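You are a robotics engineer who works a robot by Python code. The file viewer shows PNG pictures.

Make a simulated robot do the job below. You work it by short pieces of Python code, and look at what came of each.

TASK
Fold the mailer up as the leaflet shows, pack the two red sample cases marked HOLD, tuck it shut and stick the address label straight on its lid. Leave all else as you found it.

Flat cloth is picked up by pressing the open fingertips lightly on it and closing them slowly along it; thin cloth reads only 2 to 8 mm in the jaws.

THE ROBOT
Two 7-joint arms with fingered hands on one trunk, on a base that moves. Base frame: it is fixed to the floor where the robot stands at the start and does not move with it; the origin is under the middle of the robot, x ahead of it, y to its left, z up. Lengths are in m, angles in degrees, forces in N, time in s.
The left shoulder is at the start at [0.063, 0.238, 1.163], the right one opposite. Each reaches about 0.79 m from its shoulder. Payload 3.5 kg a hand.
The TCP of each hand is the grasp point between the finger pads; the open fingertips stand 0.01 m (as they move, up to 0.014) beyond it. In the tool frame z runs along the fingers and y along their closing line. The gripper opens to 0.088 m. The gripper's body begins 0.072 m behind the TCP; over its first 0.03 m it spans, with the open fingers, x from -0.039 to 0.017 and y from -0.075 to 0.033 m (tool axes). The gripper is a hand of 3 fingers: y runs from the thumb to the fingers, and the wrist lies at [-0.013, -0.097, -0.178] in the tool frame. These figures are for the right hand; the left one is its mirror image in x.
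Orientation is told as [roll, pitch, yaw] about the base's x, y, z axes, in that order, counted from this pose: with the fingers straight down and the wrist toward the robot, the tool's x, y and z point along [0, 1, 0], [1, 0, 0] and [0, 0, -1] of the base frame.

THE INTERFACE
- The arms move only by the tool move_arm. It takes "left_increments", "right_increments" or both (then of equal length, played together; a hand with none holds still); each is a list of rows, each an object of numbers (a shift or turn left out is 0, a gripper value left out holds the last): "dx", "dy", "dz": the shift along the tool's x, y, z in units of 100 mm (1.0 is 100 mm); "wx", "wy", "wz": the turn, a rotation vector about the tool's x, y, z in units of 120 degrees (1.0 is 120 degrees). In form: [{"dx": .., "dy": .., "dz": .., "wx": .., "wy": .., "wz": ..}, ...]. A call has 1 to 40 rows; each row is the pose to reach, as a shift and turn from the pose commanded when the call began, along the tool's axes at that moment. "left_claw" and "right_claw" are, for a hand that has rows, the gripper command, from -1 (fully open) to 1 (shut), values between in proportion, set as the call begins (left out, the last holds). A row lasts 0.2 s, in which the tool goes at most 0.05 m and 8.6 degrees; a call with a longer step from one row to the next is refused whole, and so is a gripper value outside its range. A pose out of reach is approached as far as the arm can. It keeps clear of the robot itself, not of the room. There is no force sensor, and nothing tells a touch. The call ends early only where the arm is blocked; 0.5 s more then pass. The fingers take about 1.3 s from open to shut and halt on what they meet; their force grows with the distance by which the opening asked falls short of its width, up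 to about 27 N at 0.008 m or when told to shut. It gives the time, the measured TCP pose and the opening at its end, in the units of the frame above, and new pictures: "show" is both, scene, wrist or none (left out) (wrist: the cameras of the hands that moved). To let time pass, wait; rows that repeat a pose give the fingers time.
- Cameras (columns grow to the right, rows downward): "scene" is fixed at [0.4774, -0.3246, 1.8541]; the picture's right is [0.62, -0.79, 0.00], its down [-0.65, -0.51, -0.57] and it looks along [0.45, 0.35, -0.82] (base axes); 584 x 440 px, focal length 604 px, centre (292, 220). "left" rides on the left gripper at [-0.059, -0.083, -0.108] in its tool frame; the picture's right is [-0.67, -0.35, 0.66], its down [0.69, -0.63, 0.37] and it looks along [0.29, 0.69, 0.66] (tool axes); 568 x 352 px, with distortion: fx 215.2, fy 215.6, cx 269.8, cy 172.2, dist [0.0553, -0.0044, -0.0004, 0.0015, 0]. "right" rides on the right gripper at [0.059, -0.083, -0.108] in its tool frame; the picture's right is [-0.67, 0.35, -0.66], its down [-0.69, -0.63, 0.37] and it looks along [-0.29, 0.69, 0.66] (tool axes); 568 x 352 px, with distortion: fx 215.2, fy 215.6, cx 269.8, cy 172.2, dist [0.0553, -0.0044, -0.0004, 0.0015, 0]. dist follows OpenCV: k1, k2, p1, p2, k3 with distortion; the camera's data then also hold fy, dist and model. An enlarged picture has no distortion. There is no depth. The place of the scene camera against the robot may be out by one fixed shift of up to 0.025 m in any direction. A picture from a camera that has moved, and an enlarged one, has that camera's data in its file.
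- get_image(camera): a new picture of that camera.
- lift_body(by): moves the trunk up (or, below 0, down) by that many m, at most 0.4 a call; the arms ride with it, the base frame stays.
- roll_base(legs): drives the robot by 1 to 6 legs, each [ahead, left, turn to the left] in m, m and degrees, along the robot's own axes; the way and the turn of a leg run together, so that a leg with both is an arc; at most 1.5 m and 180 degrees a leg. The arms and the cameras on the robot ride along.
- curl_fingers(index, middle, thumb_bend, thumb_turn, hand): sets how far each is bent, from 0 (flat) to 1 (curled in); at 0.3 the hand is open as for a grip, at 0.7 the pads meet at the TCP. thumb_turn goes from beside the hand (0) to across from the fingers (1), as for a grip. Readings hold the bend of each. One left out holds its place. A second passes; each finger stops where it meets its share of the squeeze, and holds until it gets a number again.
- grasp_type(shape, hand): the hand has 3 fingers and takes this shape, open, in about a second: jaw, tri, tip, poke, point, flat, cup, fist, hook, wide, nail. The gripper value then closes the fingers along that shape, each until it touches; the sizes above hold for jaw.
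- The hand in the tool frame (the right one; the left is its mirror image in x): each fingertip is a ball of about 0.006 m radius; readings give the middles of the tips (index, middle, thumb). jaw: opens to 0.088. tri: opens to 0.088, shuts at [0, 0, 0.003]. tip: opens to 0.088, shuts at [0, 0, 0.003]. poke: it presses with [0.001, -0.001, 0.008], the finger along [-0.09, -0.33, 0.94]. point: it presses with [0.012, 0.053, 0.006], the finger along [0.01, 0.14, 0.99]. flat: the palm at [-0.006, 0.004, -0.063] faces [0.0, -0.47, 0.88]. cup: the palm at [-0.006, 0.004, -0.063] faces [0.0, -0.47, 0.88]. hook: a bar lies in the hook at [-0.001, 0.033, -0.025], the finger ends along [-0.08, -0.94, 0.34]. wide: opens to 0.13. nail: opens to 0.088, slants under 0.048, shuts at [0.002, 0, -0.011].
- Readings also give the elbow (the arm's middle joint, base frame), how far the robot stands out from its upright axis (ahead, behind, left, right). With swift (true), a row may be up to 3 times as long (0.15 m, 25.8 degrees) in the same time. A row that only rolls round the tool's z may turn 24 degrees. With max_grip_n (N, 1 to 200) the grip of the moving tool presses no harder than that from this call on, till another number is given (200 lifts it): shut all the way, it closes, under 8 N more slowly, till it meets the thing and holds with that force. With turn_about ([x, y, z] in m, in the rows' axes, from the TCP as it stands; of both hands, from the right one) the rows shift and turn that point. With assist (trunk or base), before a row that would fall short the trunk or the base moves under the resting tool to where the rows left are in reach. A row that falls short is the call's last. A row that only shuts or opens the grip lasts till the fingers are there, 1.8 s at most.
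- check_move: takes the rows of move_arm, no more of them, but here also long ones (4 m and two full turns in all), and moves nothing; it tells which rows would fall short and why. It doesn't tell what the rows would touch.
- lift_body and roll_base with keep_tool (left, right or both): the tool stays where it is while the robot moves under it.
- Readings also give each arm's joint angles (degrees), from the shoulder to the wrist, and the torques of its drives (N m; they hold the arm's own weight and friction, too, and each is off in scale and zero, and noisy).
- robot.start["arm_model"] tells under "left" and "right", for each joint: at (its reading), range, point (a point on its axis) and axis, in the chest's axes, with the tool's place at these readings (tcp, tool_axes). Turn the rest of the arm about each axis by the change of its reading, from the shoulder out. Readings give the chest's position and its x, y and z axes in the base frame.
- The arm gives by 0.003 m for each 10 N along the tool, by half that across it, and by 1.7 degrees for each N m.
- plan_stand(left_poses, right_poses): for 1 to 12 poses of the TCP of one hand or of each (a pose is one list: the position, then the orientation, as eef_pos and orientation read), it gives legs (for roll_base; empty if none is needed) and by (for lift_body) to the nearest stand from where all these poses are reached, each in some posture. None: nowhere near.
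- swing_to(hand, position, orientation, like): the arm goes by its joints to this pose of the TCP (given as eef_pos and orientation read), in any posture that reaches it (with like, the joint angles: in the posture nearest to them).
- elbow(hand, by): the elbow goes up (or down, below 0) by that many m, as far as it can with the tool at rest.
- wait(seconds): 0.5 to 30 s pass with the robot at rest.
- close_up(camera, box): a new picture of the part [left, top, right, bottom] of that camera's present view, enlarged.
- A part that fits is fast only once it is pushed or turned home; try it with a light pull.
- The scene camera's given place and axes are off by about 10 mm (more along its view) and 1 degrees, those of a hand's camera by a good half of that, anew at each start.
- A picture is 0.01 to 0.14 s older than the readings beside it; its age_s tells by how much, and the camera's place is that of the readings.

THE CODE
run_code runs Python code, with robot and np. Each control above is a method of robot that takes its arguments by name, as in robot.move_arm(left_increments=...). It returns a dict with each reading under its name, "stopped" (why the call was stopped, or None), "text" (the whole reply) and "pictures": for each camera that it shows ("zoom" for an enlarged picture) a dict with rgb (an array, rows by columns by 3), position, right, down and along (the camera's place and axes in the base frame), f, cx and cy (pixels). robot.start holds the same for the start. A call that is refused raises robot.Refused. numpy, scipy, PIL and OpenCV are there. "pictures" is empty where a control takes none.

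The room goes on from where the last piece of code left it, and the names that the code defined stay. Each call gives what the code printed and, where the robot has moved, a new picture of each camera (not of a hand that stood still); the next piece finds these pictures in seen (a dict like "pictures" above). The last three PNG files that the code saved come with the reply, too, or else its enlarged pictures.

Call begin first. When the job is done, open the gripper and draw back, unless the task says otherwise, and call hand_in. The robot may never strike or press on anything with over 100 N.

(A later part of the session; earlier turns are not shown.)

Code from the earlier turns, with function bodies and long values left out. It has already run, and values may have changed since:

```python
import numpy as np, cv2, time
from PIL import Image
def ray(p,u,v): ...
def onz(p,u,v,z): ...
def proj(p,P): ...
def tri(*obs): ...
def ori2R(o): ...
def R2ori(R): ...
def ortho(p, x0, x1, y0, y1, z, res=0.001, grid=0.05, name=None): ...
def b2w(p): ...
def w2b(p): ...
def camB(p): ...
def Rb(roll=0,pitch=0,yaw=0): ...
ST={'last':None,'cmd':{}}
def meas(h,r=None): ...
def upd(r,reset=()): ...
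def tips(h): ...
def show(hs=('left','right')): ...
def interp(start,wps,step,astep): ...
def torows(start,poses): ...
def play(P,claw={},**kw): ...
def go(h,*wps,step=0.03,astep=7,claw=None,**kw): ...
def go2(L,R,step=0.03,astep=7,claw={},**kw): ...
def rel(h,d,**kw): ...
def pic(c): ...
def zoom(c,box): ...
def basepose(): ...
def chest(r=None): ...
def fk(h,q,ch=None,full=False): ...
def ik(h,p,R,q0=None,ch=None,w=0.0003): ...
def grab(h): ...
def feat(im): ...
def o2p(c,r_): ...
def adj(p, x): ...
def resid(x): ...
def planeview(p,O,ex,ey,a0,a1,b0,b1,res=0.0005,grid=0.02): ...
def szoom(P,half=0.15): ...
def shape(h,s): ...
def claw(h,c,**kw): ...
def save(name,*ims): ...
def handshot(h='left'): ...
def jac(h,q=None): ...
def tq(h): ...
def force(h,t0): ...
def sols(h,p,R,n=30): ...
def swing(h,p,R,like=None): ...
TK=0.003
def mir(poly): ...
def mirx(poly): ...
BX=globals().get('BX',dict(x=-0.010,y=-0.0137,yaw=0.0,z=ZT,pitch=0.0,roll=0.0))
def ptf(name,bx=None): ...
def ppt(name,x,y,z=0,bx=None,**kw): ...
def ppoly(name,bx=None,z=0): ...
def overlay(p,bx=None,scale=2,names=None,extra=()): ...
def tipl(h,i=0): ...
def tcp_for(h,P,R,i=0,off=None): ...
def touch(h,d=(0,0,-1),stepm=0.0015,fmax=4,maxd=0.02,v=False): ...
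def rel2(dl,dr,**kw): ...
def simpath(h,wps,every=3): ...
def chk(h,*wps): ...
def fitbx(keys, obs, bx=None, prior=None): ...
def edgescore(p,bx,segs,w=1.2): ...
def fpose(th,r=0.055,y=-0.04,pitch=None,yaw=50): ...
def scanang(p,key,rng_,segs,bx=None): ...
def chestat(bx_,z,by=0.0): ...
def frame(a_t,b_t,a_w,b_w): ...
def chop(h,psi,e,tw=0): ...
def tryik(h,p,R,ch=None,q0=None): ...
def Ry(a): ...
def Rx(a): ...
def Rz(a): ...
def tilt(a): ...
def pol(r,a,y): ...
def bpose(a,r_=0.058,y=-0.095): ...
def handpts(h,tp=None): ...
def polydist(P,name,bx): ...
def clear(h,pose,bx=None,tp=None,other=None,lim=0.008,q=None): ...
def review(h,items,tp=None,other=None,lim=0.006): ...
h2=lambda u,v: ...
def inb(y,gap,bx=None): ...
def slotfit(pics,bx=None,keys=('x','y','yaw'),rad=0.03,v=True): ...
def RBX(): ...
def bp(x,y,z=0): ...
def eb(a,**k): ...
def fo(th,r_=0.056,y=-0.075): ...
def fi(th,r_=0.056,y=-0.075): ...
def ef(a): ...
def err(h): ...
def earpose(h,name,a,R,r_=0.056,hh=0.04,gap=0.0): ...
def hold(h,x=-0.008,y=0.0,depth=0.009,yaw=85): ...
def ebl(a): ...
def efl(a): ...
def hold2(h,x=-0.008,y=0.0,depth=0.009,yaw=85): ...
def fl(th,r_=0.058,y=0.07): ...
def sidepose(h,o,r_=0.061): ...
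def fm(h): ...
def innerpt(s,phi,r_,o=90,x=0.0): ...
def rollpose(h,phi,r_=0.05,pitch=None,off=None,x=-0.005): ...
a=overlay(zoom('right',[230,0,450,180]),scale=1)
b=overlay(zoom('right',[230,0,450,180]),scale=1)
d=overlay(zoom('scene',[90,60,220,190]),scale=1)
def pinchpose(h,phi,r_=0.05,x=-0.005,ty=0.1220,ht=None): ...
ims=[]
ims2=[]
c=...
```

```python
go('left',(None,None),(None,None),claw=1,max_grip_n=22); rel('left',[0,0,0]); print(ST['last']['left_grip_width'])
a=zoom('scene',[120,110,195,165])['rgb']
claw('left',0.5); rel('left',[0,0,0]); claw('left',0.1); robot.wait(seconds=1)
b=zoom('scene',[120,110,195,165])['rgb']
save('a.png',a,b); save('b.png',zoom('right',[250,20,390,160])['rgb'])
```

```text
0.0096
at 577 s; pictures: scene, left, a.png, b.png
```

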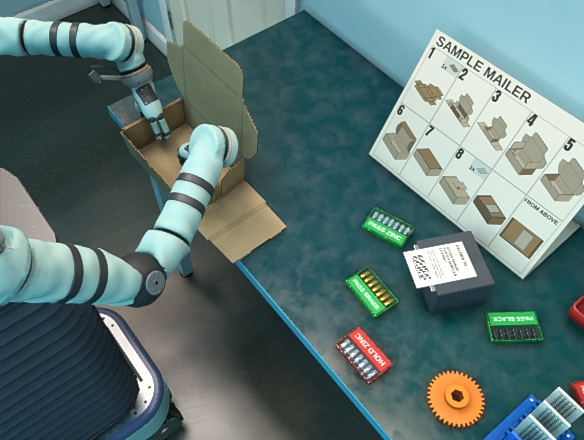

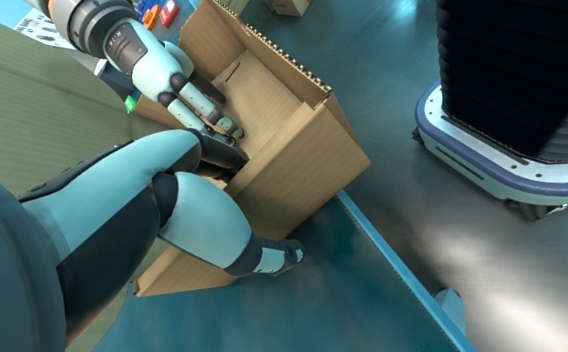

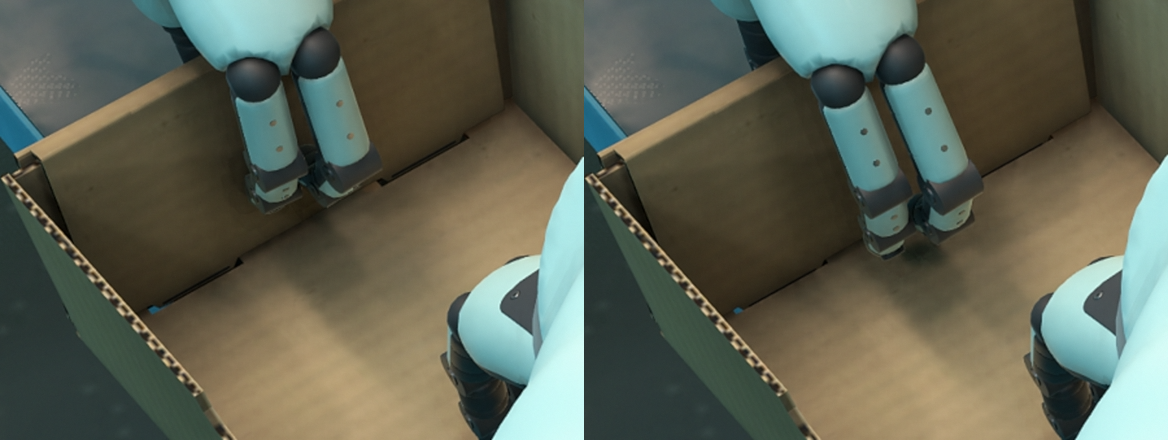

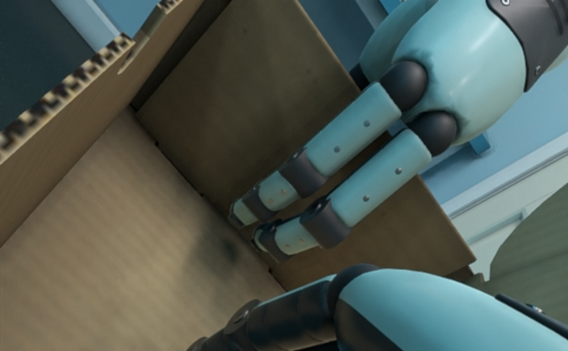

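```python
BX.update(oL=89,sL=90,iL=91,F=84,B=85,lid=0)
rel('left',[0,0,0.085],step=0.015); rel('left',[0,0.04,0.02])
rel('right',[0,0,0.015],step=0.005); rel('right',[0,0,0.11]); go('right',([-0.19,-0.25,0.95],Rb(0,-10,75)))
shape('right','point'); upd(robot.wait(seconds=0.5))
R=RBX()@Rb(0,0,-85); go('left',(bp(-0.004,0.04,0.115),R),claw=-0.4); print(clear('left',(bp(-0.004,0.04,0.01),R)))
hold2('left',x=-0.004,y=0.04,depth=0.007)
pr=pic('right'); pl=pic('left'); zs=zoom('scene',[100,40,320,280])
BX.update(slotfit([pl,pr,zs],rad=0.004))
save('a.png',overlay(pl,scale=1),overlay(pr,scale=1)); save('b.png',overlay(zs))
```

```text
{'indextip>base': 0, 'middletip>base': 0, 'thumbtip>base': 1, 'indextip>bench': 3, 'middletip>bench': 3, 'thumbtip>bench': 4}
hold left [0.8081 0.81   0.8092] [ 3.  -0.9 15.1] err 7.468547725446679
slotfit {'x': -0.1645, 'y': 0.023, 'yaw': -0.18} score 7.6
at 591 s; pictures: scene, right, left, a.png, b.png
```

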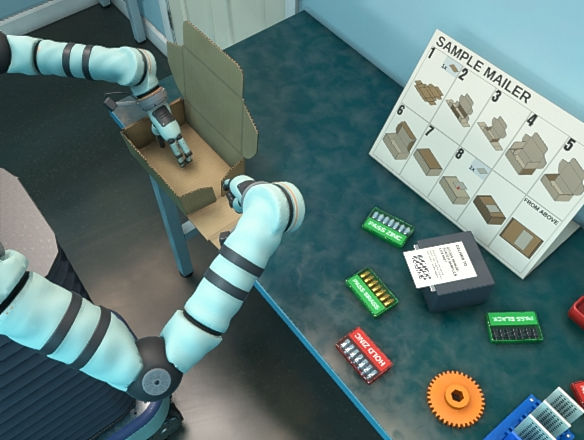

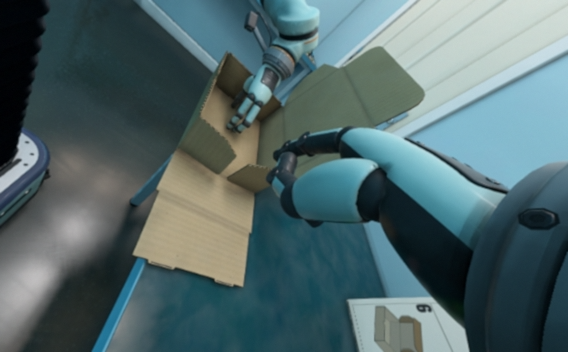

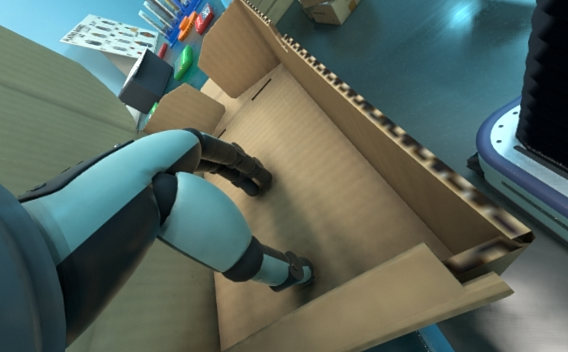

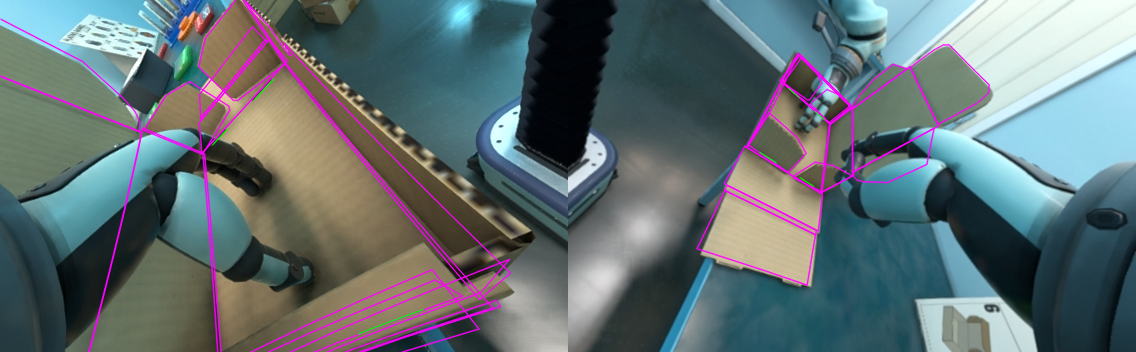

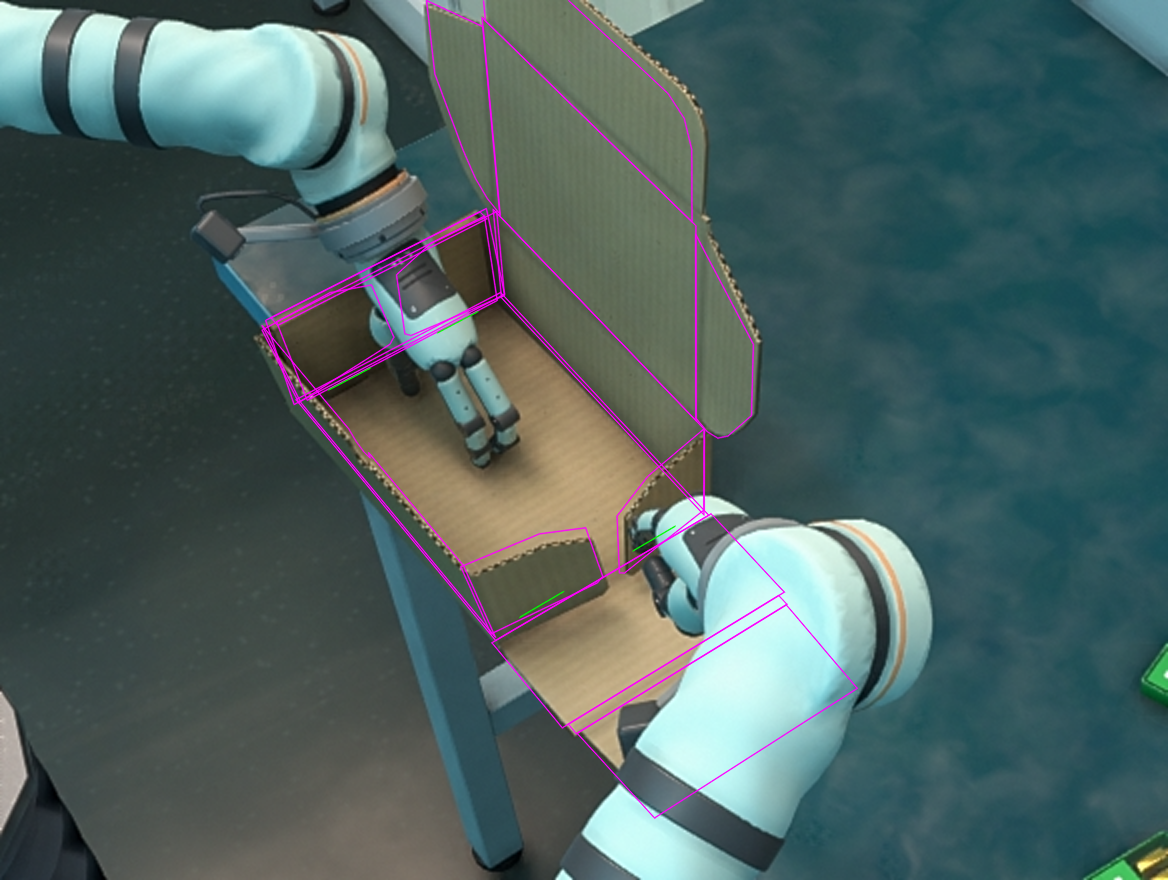

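```python
BX.update(x=-0.1655,y=0.0204,yaw=1.6)
z=zoom('right',[110,140,290,300]); save('a.png',overlay(z,names=['oR','iR','base','eFR','eBR']))
print(fitbx(['x','y','yaw'],[(pr,'iR',(-0.0685,-0.267),(135,254)),(pr,'iR',(0.0685,-0.267),(243,287)),(pl,'base',(-0.039,-0.1096),(262,89))]))
def sidepose(h,o,r_=0.061,x0=-0.065):
    s=1 if h=='left' else -1; nm='oL' if h=='left' else 'oR'
    x=np.interp(o,[24,50,80],[x0,-0.050,-0.01]); pitch=np.interp(o,[10,50,90],[-52,-42,-22]); yaw=np.interp(o,[20,80],[40,80])
    R=RBX()@Rb(0,pitch,-s*yaw); P=ppt(nm,x,s*(0.115+r_),-(TK+0.006),**{nm:o}); return tcp_for(h,P,R),R
p,R=sidepose('right',-20)
W=[(p+[-0.03,-0.03,0.14],Rb(0,-30,55)),(p+[-0.04,0.0,0.06],R),(p+[-0.04,0.0,0],R),(p,R)]
review('right',[(w,) for w in W]+[(sidepose('right',a),{'oR':a}) for a in(0,20,35,50,65,88)]); print(chk('right',*W,*[sidepose('right',a) for a in(0,30,60,88)]))
```

```text
{'x': -0.1657, 'y': 0.0211, 'yaw': 1.6277} res [-0.8  0.7 -0.  -1.2 -0.8  0.6]
{'x': -0.1657, 'y': 0.0211, 'yaw': 1.6277}
 [-4, 15, 13, 116, 101, -88, -34]  {}
 [-11, -8, 21, 97, 115, -79, -78]  {}
 [-7, -7, 25, 81, 119, -82, -90]  {}
 [0, -6, 25, 75, 118, -80, -90]  {'index>oR': 4, 'indextip>bench': 5}
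{'oR': 0} [-2, -5, 24, 81, 117, -79, -86]  {'index>oR': -3, 'indextip>oR': -7, 'index>sR': -2, 'indextip>sR': -2, 'index>iR': 5, 'indextip>iR': 5, 'indextip>bench': 5}
{'oR': 20} [-4, -5, 22, 89, 111, -77, -78]  {'index>oR': -6, 'indextip>oR': -6, 'index>sR': -6, 'indextip>sR': -6, 'index>iR': 1, 'indextip>iR': 1}
{'oR': 35} [0, 3, 18, 89, 111, -82, -68]  {'index>oR': -4, 'indextip>oR': -4, 'index>sR': -7, 'indextip>sR': -7, 'index>iR': -6, 'indextip>iR': -2}
{'oR': 50} [6, 10, 13, 87, 113, -88, -61]  {'index>oR': -1, 'indextip>oR': -2, 'index>sR': -3, 'indextip>sR': -3, 'index>iR': -2, 'indextip>iR': -2}
{'oR': 65} [16, 16, 8, 82, 113, -94, -53]  {'index>oR': 1, 'indextip>oR': 0, 'index>sR': -1, 'indextip>sR': -1, 'index>iR': 0, 'indextip>iR': 0}
{'oR': 88} [27, 20, -1, 77, 110, -101, -44]  {'indextip>eFR': -6, 'index>oR': 4, 'indextip>oR': 0, 'index>sR': 3, 'indextip>sR': 2, 'index>iR': 3, 'indextip>iR': 3}
every row is in reach
right fingertips at the last pose, as now bent (base frame): [[0.978, 0.278, 0.863], [0.968, 0.203, 0.883], [0.962, 0.247, 0.873]]
at 591 s; pictures: scene, a.png
```

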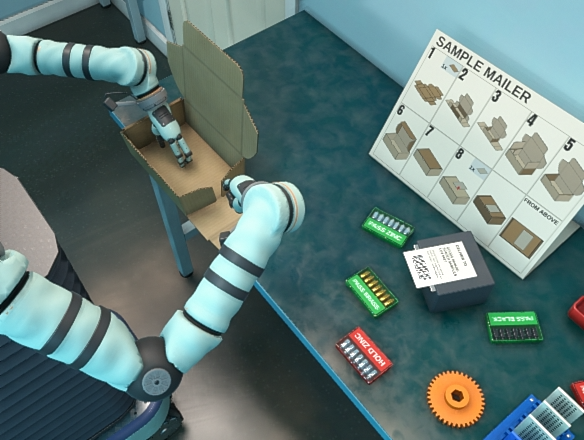

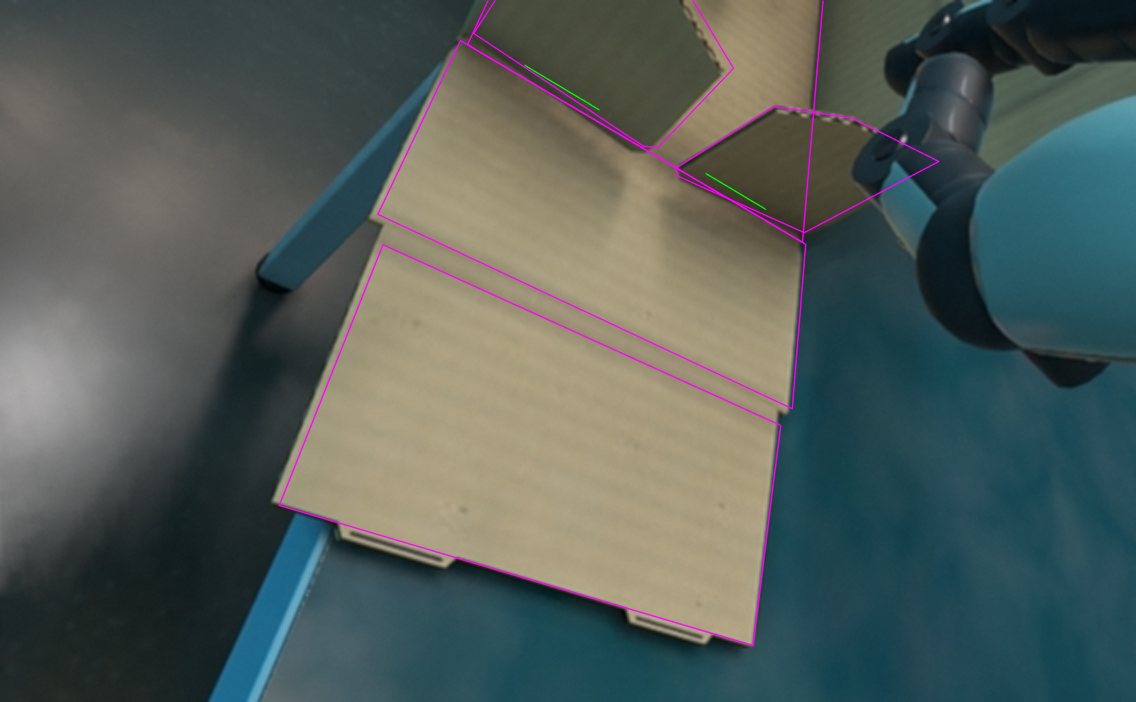

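```python
BX.update(x=-0.1657,y=0.0211,yaw=1.6)
rel('left',[0,0,-0.002])
go('right',*W[:3],step=0.02); go('right',W[3],step=0.01); print(tips('right')[0],err('right'))
go('right',*[sidepose('right',a) for a in range(-15,31,5)],step=0.006); print(err('right'))
BX['oR']=35; a=overlay(pic('left'),scale=1)
go('right',*[sidepose('right',a) for a in range(35,66,5)],step=0.006); show()
BX['oR']=66
save('a.png',a,overlay(pic('left'),scale=1)); zs=zoom('scene',[150,90,310,260]); save('b.png',overlay(zs))
```

```text
[-0.2266 -0.1521  0.773 ] 1.108774706946615
1.27005152595647
left p [-0.171   0.0593  0.8135] ori [  0.5   0.  -83.7] err mm [-0.4 -1.  10.5] deg 0.6 w 0.0607 q [46.7, 31.5, -48.6, 80.8, 95.7, -70.3, -25.5] elb [-0.385  0.349  1.017]
right p [-0.1931 -0.1734  0.8244] ori [ -0.3 -34.8  71.8] err mm [ 0.2 -0.1  2.1] deg 0.4 w 0.0002 q [16.4, 34.1, -14.4, 83.2, 125.5, -69.8, -63.7] elb [-0.52  -0.395  0.952]
at 604 s; pictures: scene, right, a.png, b.png
```

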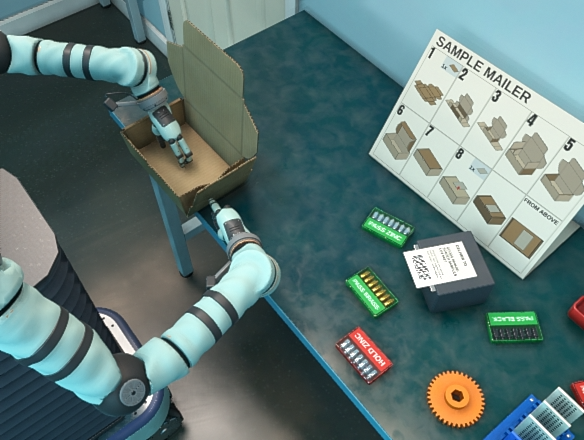

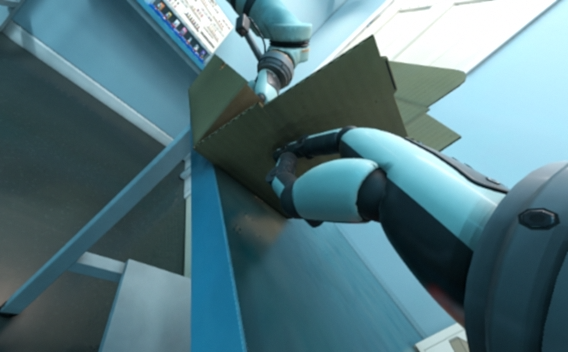

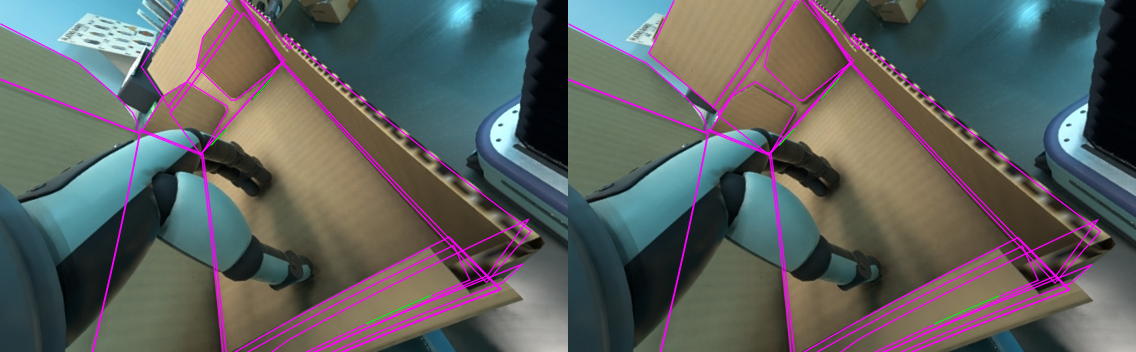

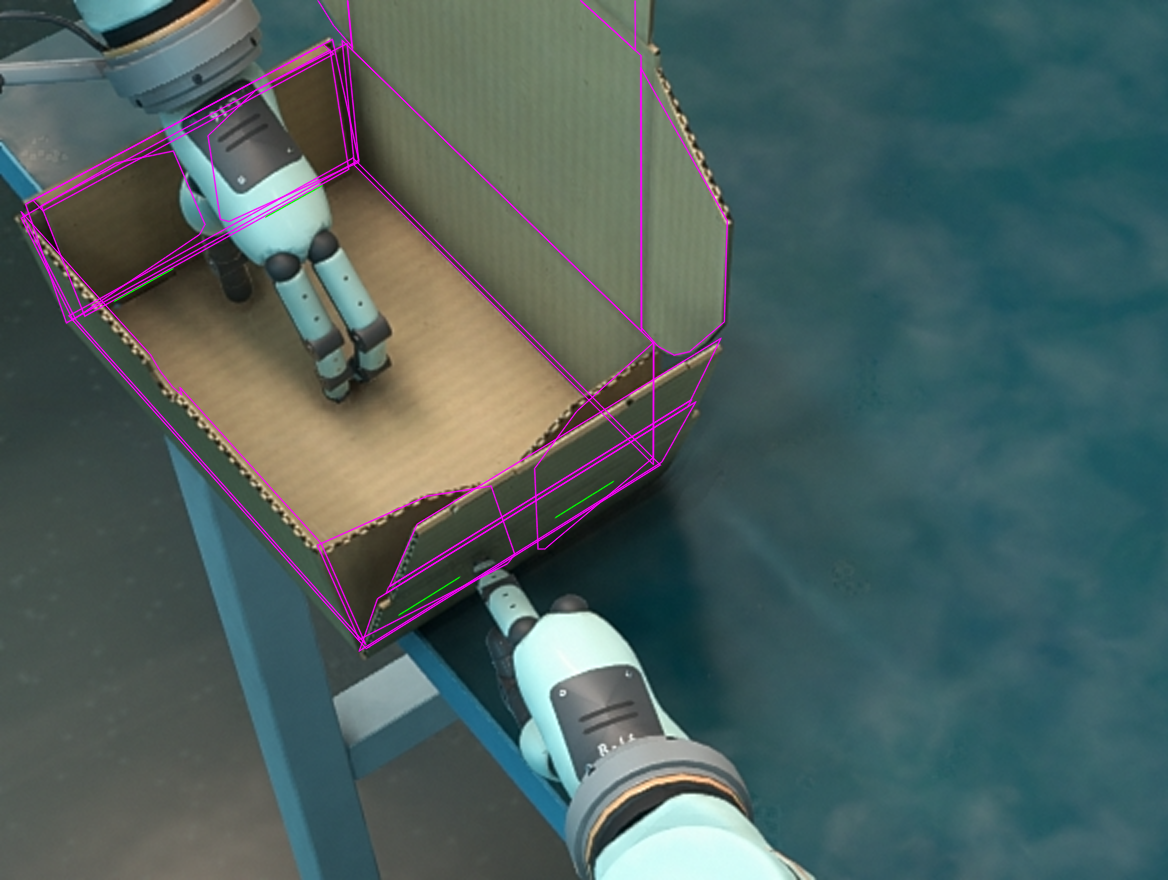

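```python
go('right',*[sidepose('right',a) for a in range(69,91,3)],step=0.005); print(err('right'))
BX.update(oR=90,eFR=89,eBR=89)
a=overlay(pic('left'),scale=1)
shape('right','jaw'); upd(robot.wait(seconds=0.5)); print(ST['last']['right_fingertips'])
items=[(rollpose('right',0,-0.015),{}),(rollpose('right',0,0.03),{})]+[(rollpose('right',f),{'sR':f/2,'iR':f/2}) for f in(10,50,90)]
review('right',items)
go('right',rollpose('right',0,-0.015),rollpose('right',2,0.02),rollpose('right',8,0.042),step=0.006)
go('right',*[rollpose('right',f,0.046) for f in range(14,51,6)],step=0.006); print(err('right'))
BX.update(sR=25,iR=25); b=overlay(pic('left'),scale=1)
if err('right')<5:
    go('right',*[rollpose('right',f,0.05) for f in range(55,91,5)],step=0.006); print(err('right'))
    BX.update(sR=45,iR=45)
save('a.png',a,b); save('b.png',overlay(pic('left'),scale=1),overlay(pic('right'),scale=1))
```

```text
2.182207589776924
[[0.0037, 0.0483, 0.0022], [-0.0086, 0.0492, 0.0026], [-0.001, -0.0501, 0.0011]]
{} [36, 35, -25, 70, 131, -89, -57]  {'indextip>eFR': 3, 'middletip>eBR': 5, 'indextip>oR': 0, 'middletip>oR': 0, 'index>sR': 3, 'indextip>sR': 2, 'middle>sR': 3, 'middletip>sR': 1, 'index>iR': 3, 'indextip>iR': 3, 'middle>iR': 2, 'middletip>iR': 2}
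{} [37, 39, -25, 77, 133, -89, -50]  {'index>iR': 3, 'indextip>iR': 0, 'middle>iR': 2, 'middletip>iR': 0}
{'sR': 5.0, 'iR': 5.0} [38, 39, -25, 80, 133, -88, -48]  {'index>iR': 6, 'indextip>iR': 0, 'middle>iR': 6, 'middletip>iR': 0}
{'sR': 25.0, 'iR': 25.0} [38, 34, -26, 78, 131, -85, -50]  {'indextip>iR': 0, 'middletip>iR': 0}
{'sR': 45.0, 'iR': 45.0} [36, 29, -25, 71, 130, -84, -58]  {'indextip>iR': 0, 'middletip>iR': 0}
1.7983240378362306
2.6058893615276597
at 617 s; pictures: scene, right, a.png, b.png
```

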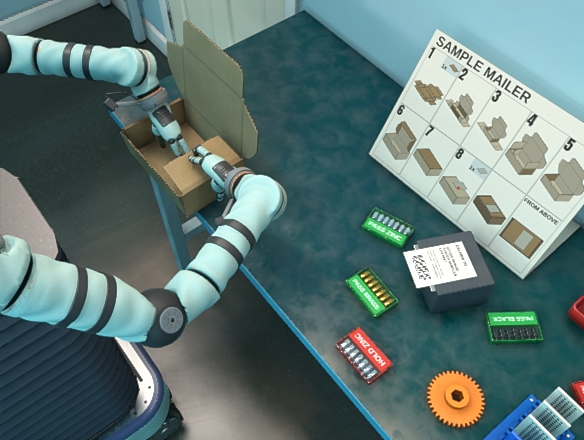

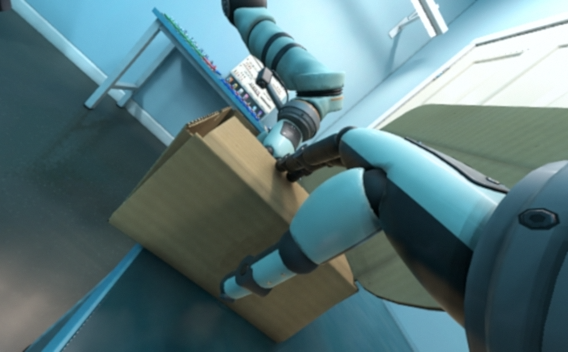

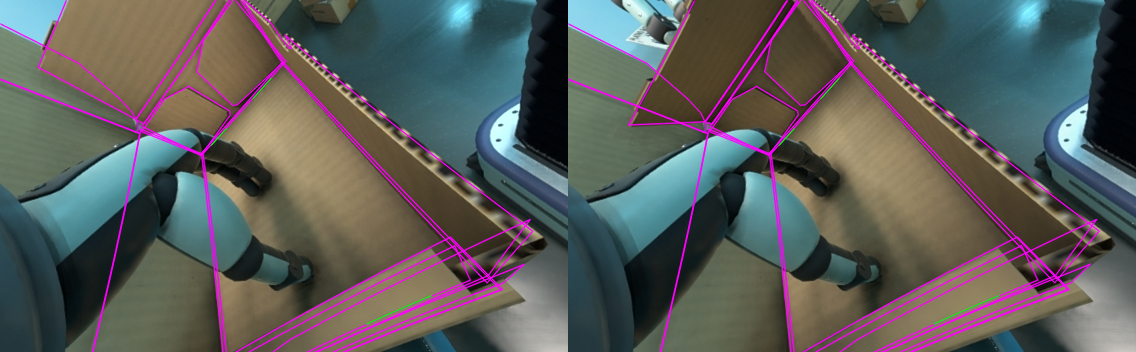

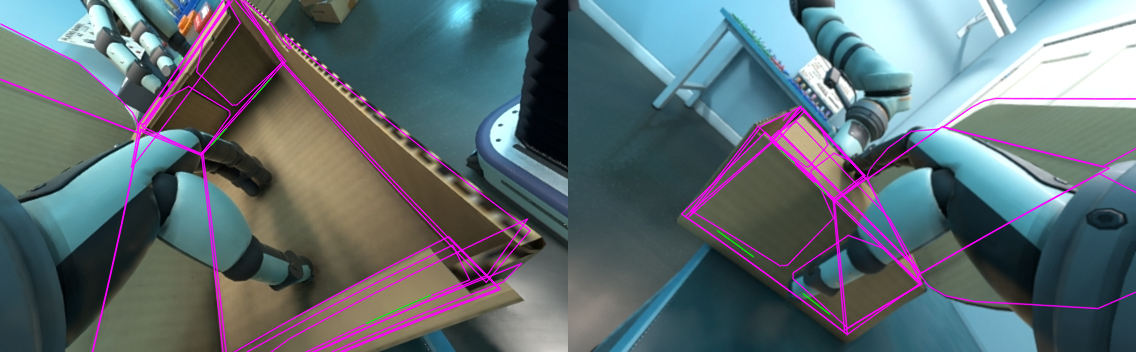

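```python
ims=[]
for f in(92,100,108,116,123,130,137,144,151,158,165,172,180):
    pose,c,L=pinchpose('right',f)
    go('right',pose,pose,claw=c,step=0.005,max_grip_n=15 if f<140 else 20); print(f,'err %.1f'%err('right'),'w',ST['last']['right_grip_width'],round(L-0.012,4))
    if f in(108,137,165,180):
        BX.update(sR=f/2,iR=f/2); ims.append(zoom('left',[130,0,330,170])['rgb'])
    if err('right')>6.5: break
ims+= [ims[-1]]*(4-len(ims))
Image.fromarray(np.vstack([np.hstack(ims[:2]),np.hstack(ims[2:])])).save('a.png')
```

```text
92 err 2.3 w 0.0651 0.0642
100 err 1.6 w 0.0584 0.0608
108 err 2.3 w 0.0584 0.0572
116 err 2.6 w 0.0551 0.0533
123 err 2.6 w 0.0515 0.0499
130 err 2.1 w 0.0494 0.0464
137 err 2.3 w 0.0447 0.0425
144 err 3.6 w 0.036 0.0382
151 err 4.2 w 0.0307 0.0336
158 err 3.7 w 0.029 0.0286
165 err 5.2 w 0.022 0.0232
172 err 4.6 w 0.0212 0.0175
180 err 5.9 w 0.0198 0.0106
at 631 s; pictures: scene, right, a.png
```

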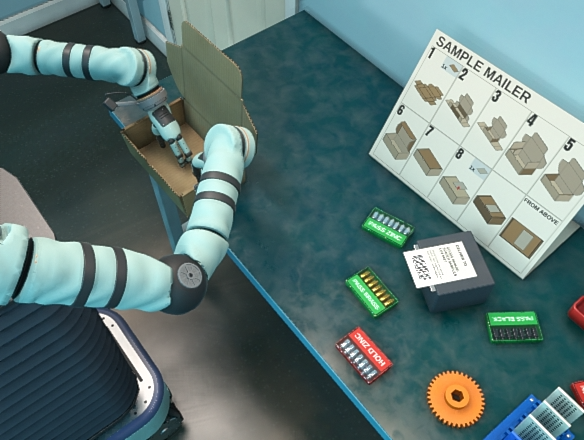

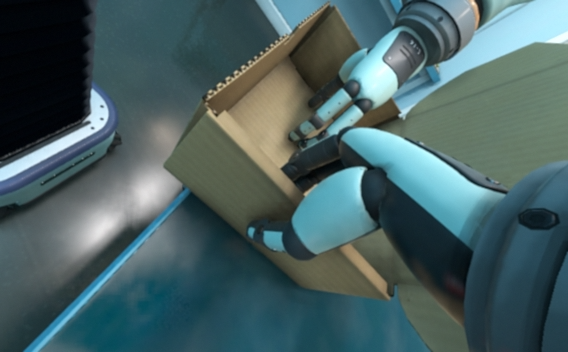

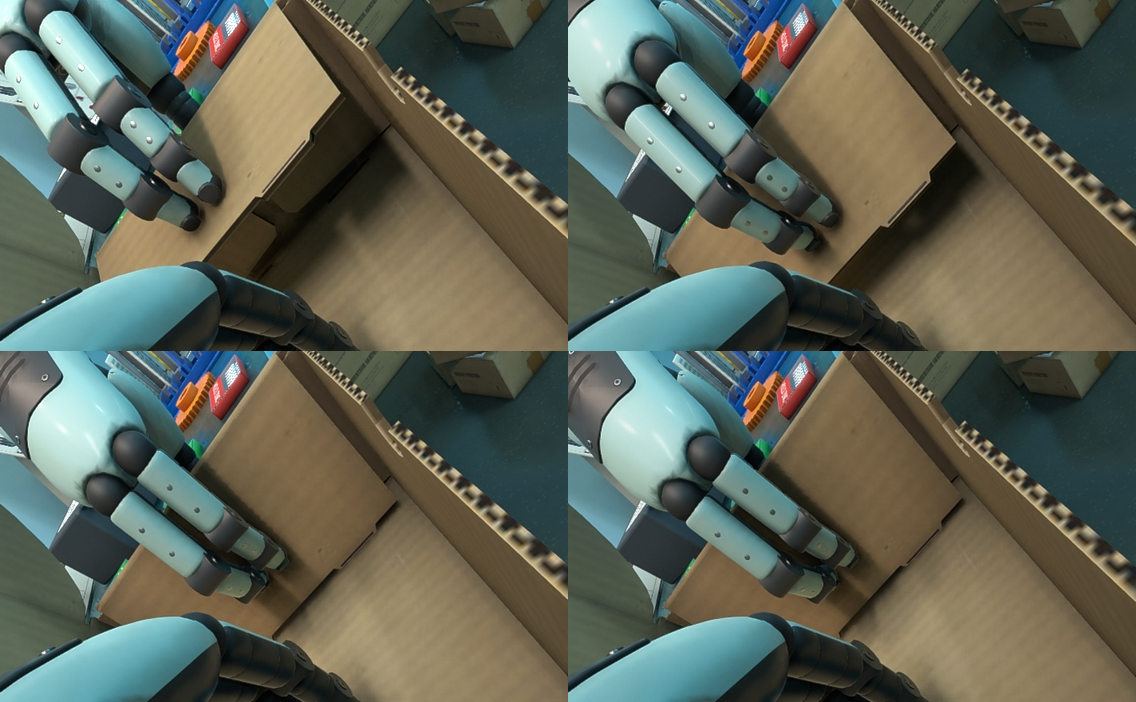

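```python
show(['right']); print((tips('right')-bp(0,0,0))@RBX())
rel('right',[0,0,0.006],step=0.003); show(['right'])
go('right',(None,None),(None,None),claw=1,max_grip_n=27); rel('right',[0,0,0]); rel('right',[0,0,0]); print(ST['last']['right_grip_width']); show(['right']); print((tips('right')-bp(0,0,0))@RBX())
save('a.png',zoom('left',[170,40,330,160])['rgb'],zoom('right',[150,70,330,230])['rgb'])
```

```text
right p [-0.1684 -0.0868  0.833 ] ori [-0.4  5.6 91.6] err mm [-0.8  2.6  5.3] deg 0.8 w 0.0198 q [49.0, 32.8, -45.4, 80.6, 101.3, -84.1, -27.3] elb [-0.378 -0.348  1.029]
[[-0.0119 -0.0947  0.0281]
 [ 0.0035 -0.094   0.0275]
 [-0.0068 -0.1226  0.0309]]
right p [-0.1676 -0.0894  0.835 ] ori [-0.2  5.7 91.6] err mm [-0.   0.   1.3] deg 0.7 w 0.0181 q [49.1, 33.0, -45.5, 80.9, 101.5, -84.5, -26.8] elb [-0.376 -0.348  1.032]
0.0098
right p [-0.1665 -0.0912  0.8353] ori [-0.3  6.  91.4] err mm [ 1.1 -1.8  1.6] deg 0.5 w 0.0098 q [49.0, 33.2, -45.5, 81.1, 101.2, -84.5, -26.5] elb [-0.377 -0.348  1.034]
[[-0.0128 -0.107   0.0318]
 [ 0.0049 -0.1049  0.0325]
 [-0.0061 -0.1218  0.033 ]]
at 634 s; pictures: scene, right, a.png
```

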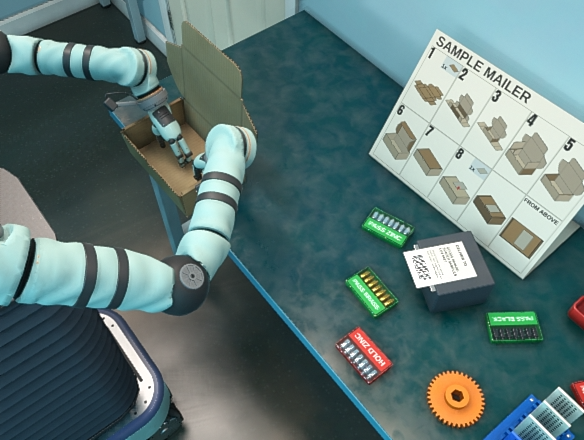

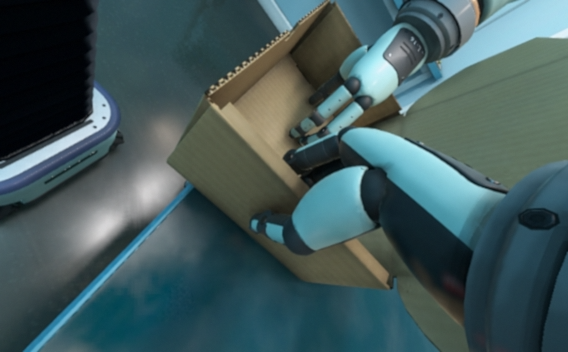

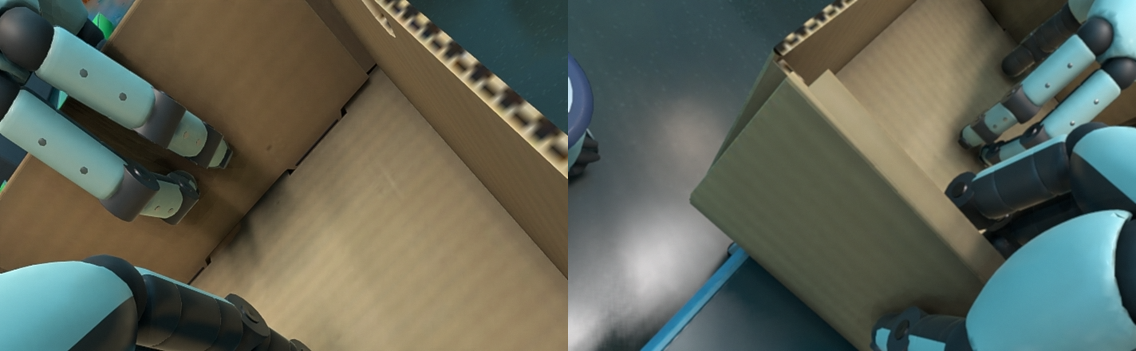

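```python
claw('right',0.5); rel('right',[0,0,0]); claw('right',0.1); robot.wait(seconds=1)
a=zoom('left',[170,40,330,160])['rgb']
rel('right',[0,0,0.075],step=0.015); go('right',([-0.20,-0.30,0.98],Rb(0,-5,70)))
BX.update(oR=89,sR=90,iR=91)
save('a.png',a,zoom('left',[170,40,330,160])['rgb'])
zs=zoom('scene',[100,10,300,240]); save('b.png',overlay(zs))
```

```text
at 641 s; pictures: scene, right, a.png, b.png
```

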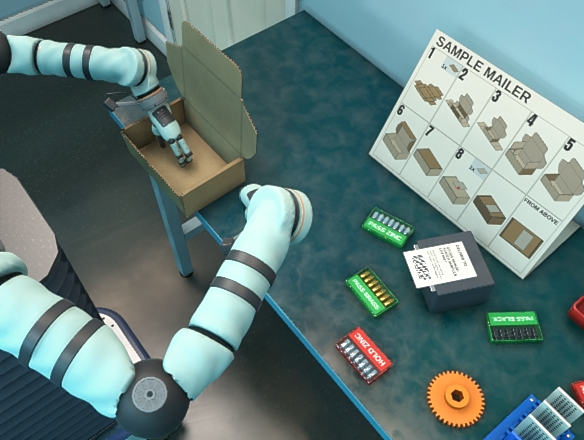

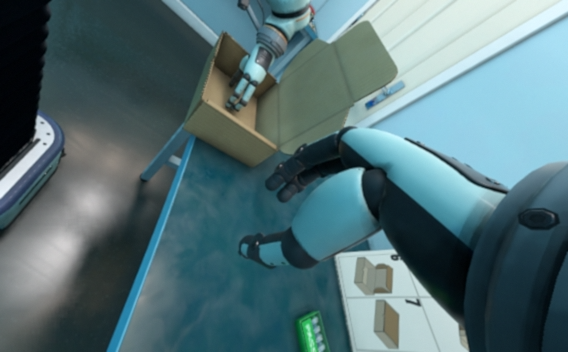

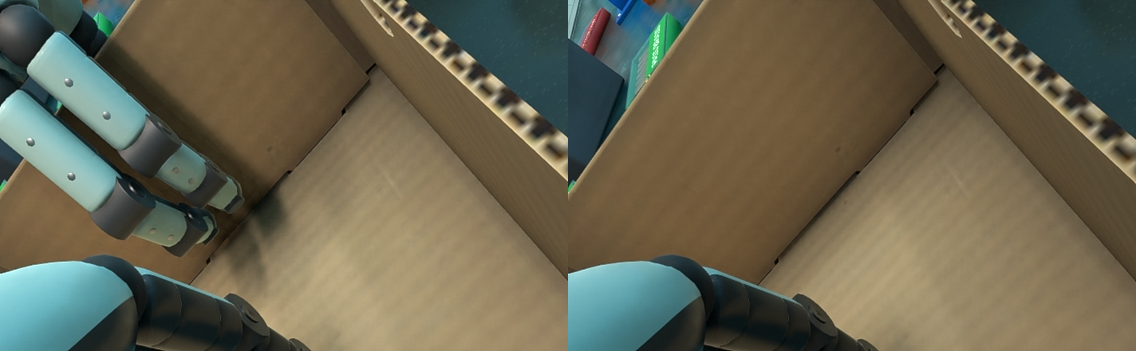

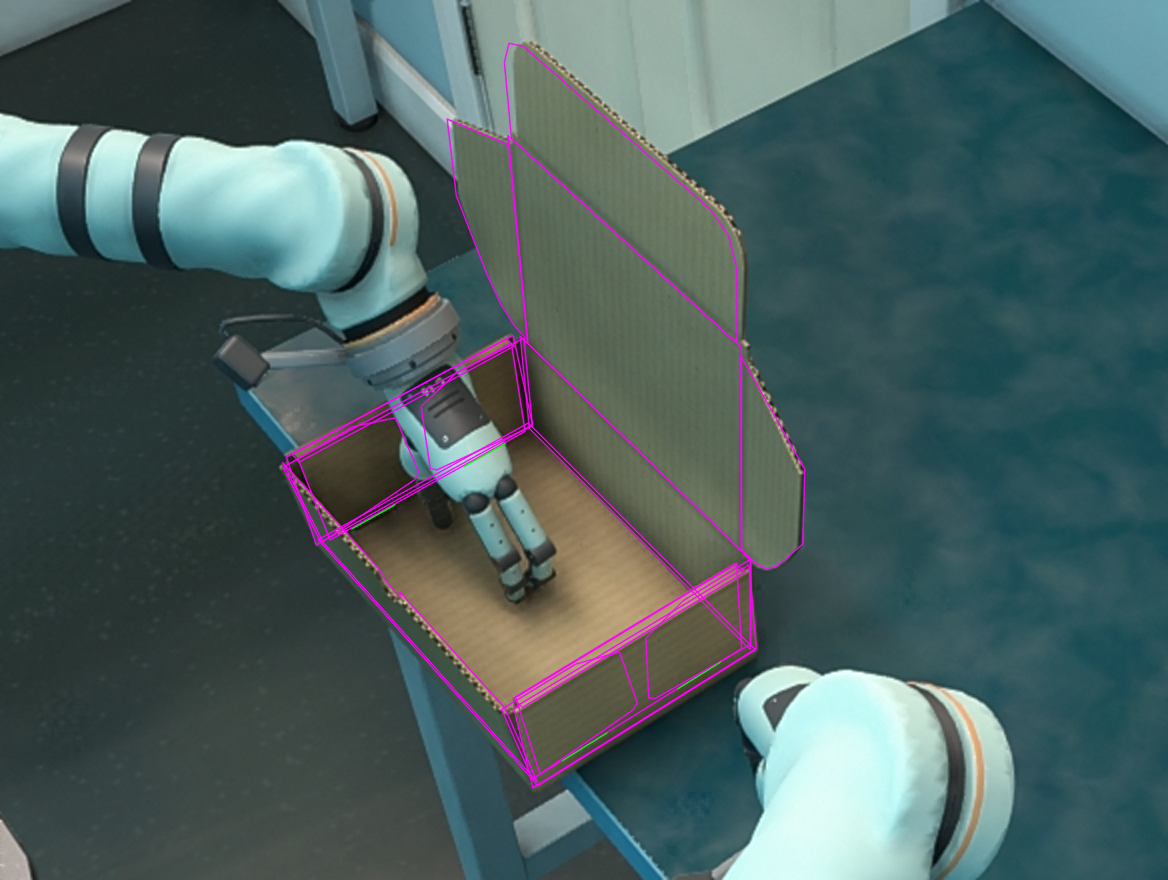

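```python
rel('left',[0,0,0.015],step=0.005); rel('left',[0,0,0.095])
claw('left',-1)
R=Ry(-22)@Rb(0,0,-90)
P0=np.array([-0.268,0.02,0.822])
W=[(P0+[-0.02,0,0.09],R),(P0,R)]
review('left',[(w,) for w in W]+[((P0+[0.02,0,0],R),),((P0+[0.071,0,0],R),{'x':-0.115,'yaw':0})],lim=0.008); print(chk('left',*W))
```

```text
[40, 38, -51, 128, 66, -80, 5]  {}
 [33, 34, -55, 113, 56, -64, -11]  {}
 [35, 34, -54, 110, 59, -63, -14]  {'indextip>F': 5, 'middle>F': -6, 'middletip>F': -7, 'thumb>F': 2, 'thumbtip>F': -3}
{'x': -0.115, 'yaw': 0} [41, 32, -53, 99, 66, -59, -22]  {'index>F': 7, 'indextip>F': 4, 'middle>F': -7, 'middletip>F': -7, 'thumb>F': 3, 'thumbtip>F': -2}
every row is in reach
left fingertips at the last pose, as now bent (base frame): [[0.897, 0.377, 0.819], [0.91, 0.372, 0.823], [0.926, 0.472, 0.822]]
at 649 s; pictures: scene, left
```

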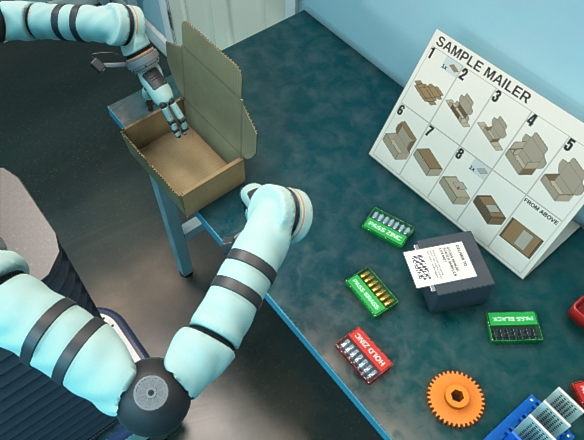

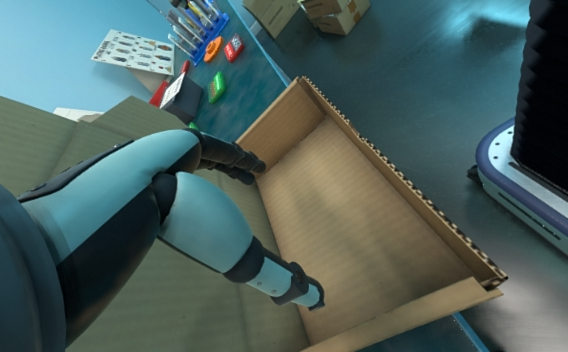

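```python
R=Rz(-5)@Ry(-22)@Rb(0,0,-90)
go('left',(P0+[-0.02,0,0.09],R)); go('left',(P0,R),step=0.02)
go('left',(P0+[0.068,0,0],R),step=0.006); print(tips('left'))
rel('left',[-0.03,0,0.01],step=0.015); go('left',([-0.22,0.18,0.98],Rb(0,0,-60)))
BX.update(x=-0.115,yaw=0)
zs=zoom('scene',[110,0,330,230]); save('b.png',overlay(zs)); pl=pic('left'); save('a.png',overlay(pl))
```

```text
[[-0.2113 -0.0269  0.818 ]
 [-0.1973 -0.0302  0.8234]
 [-0.1981  0.0712  0.8205]]
at 661 s; pictures: scene, left, b.png, a.png
```

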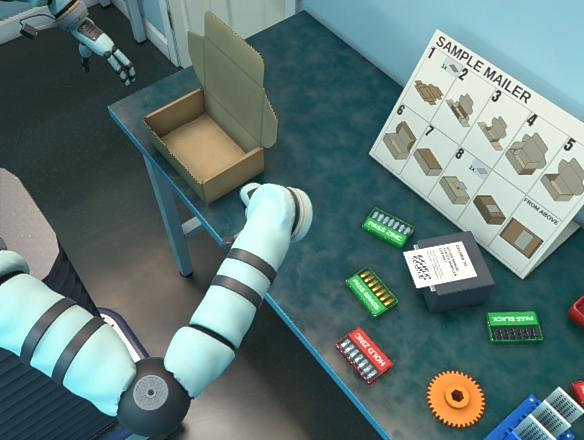

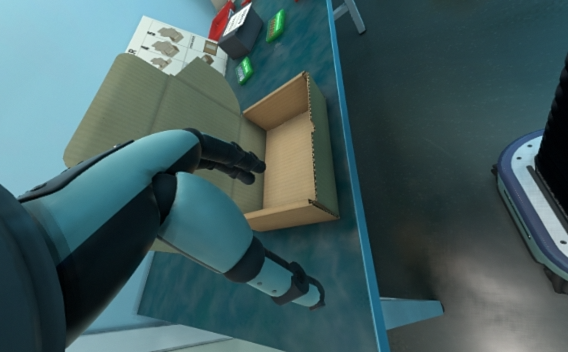

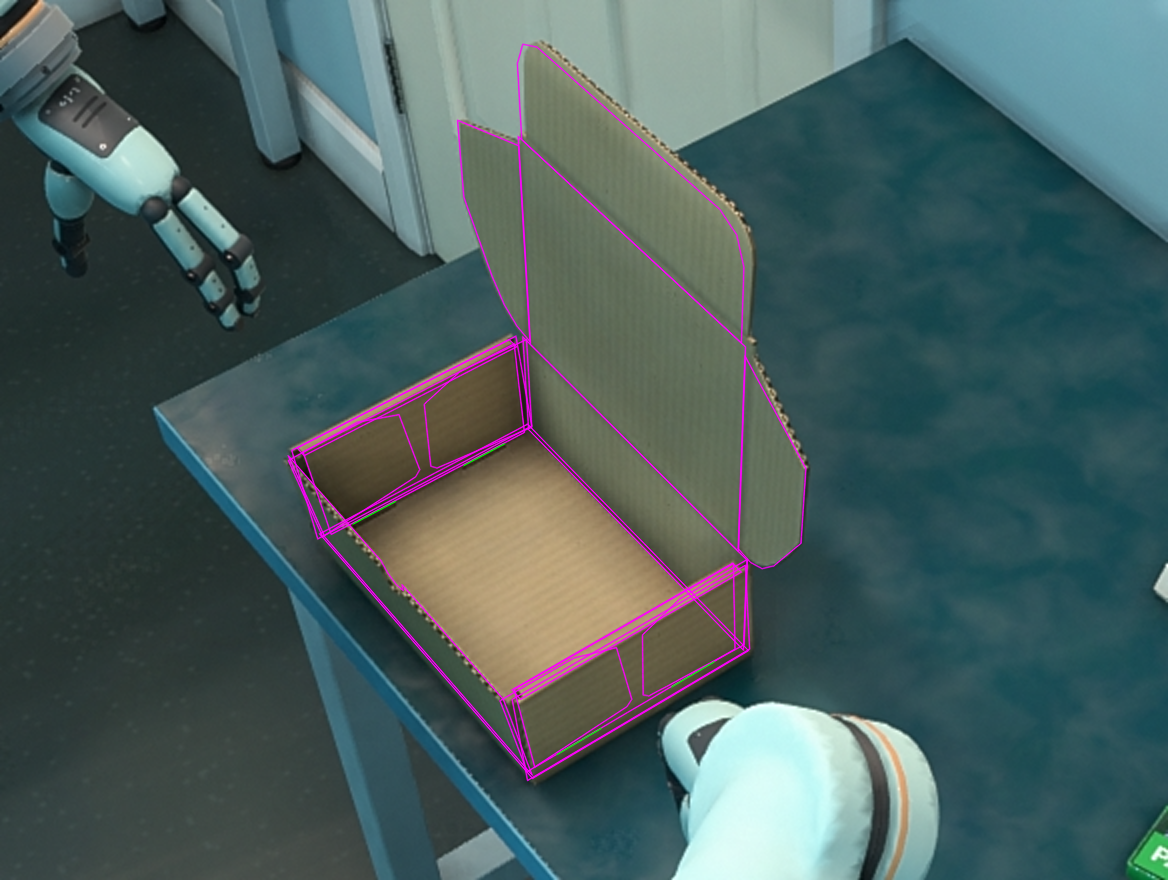

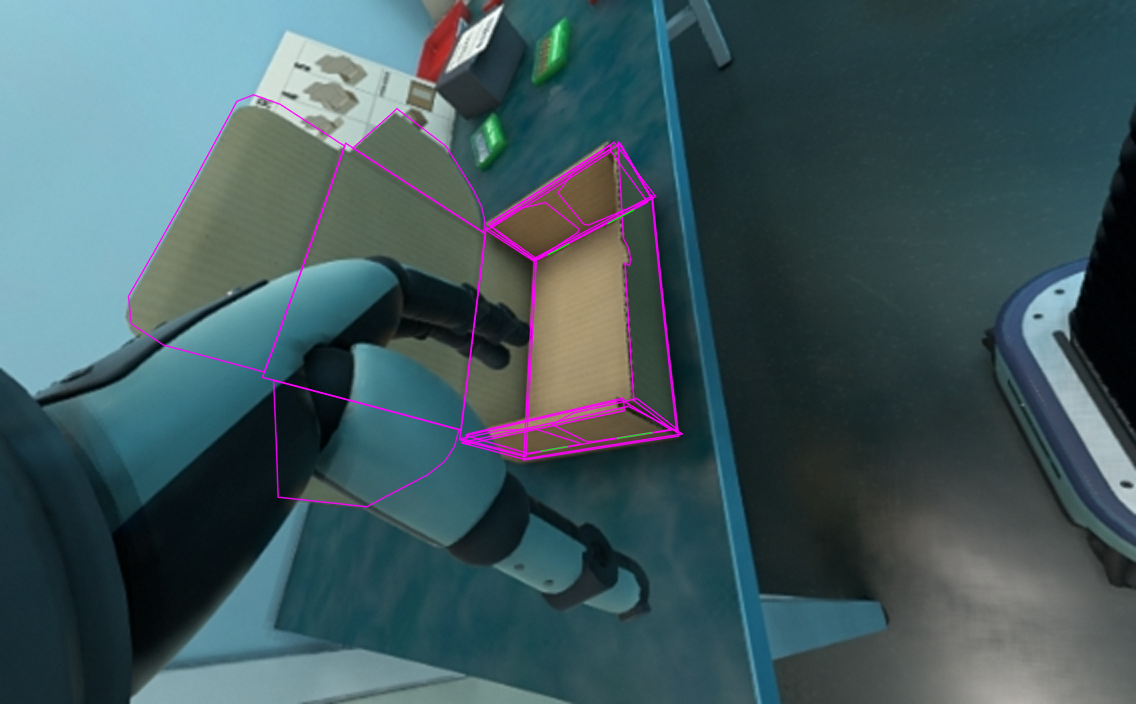

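```python
go('right',([-0.13,-0.55,0.96],Rb(0,0,0)),claw=-0.68); show(['right'])
pr=pic('right'); u,v=proj(pr,[-0.155,-0.55,0.817])[0]; zr=zoom('right',[max(0,u-100),v-62,u+100,min(352,v+62)])
save('a.png',ortho(zr,-0.22,-0.09,-0.63,-0.47,0.817,res=0.0003,grid=0.02))
u,v=proj(pr,[0.1,-0.83,0.81])[0]; print(u,v)
```

```text
right p [-0.1316 -0.5497  0.9605] ori [ 0.4 -0.2 -0. ] err mm [-1.6  0.3  0.5] deg 0.4 w 0.0747 q [27.4, 79.4, -20.6, 76.0, 99.5, -60.1, 13.2] elb [-0.517 -0.524  1.151]
344.49046632041615 228.87411729812897
at 666 s; pictures: scene, right, a.png
```

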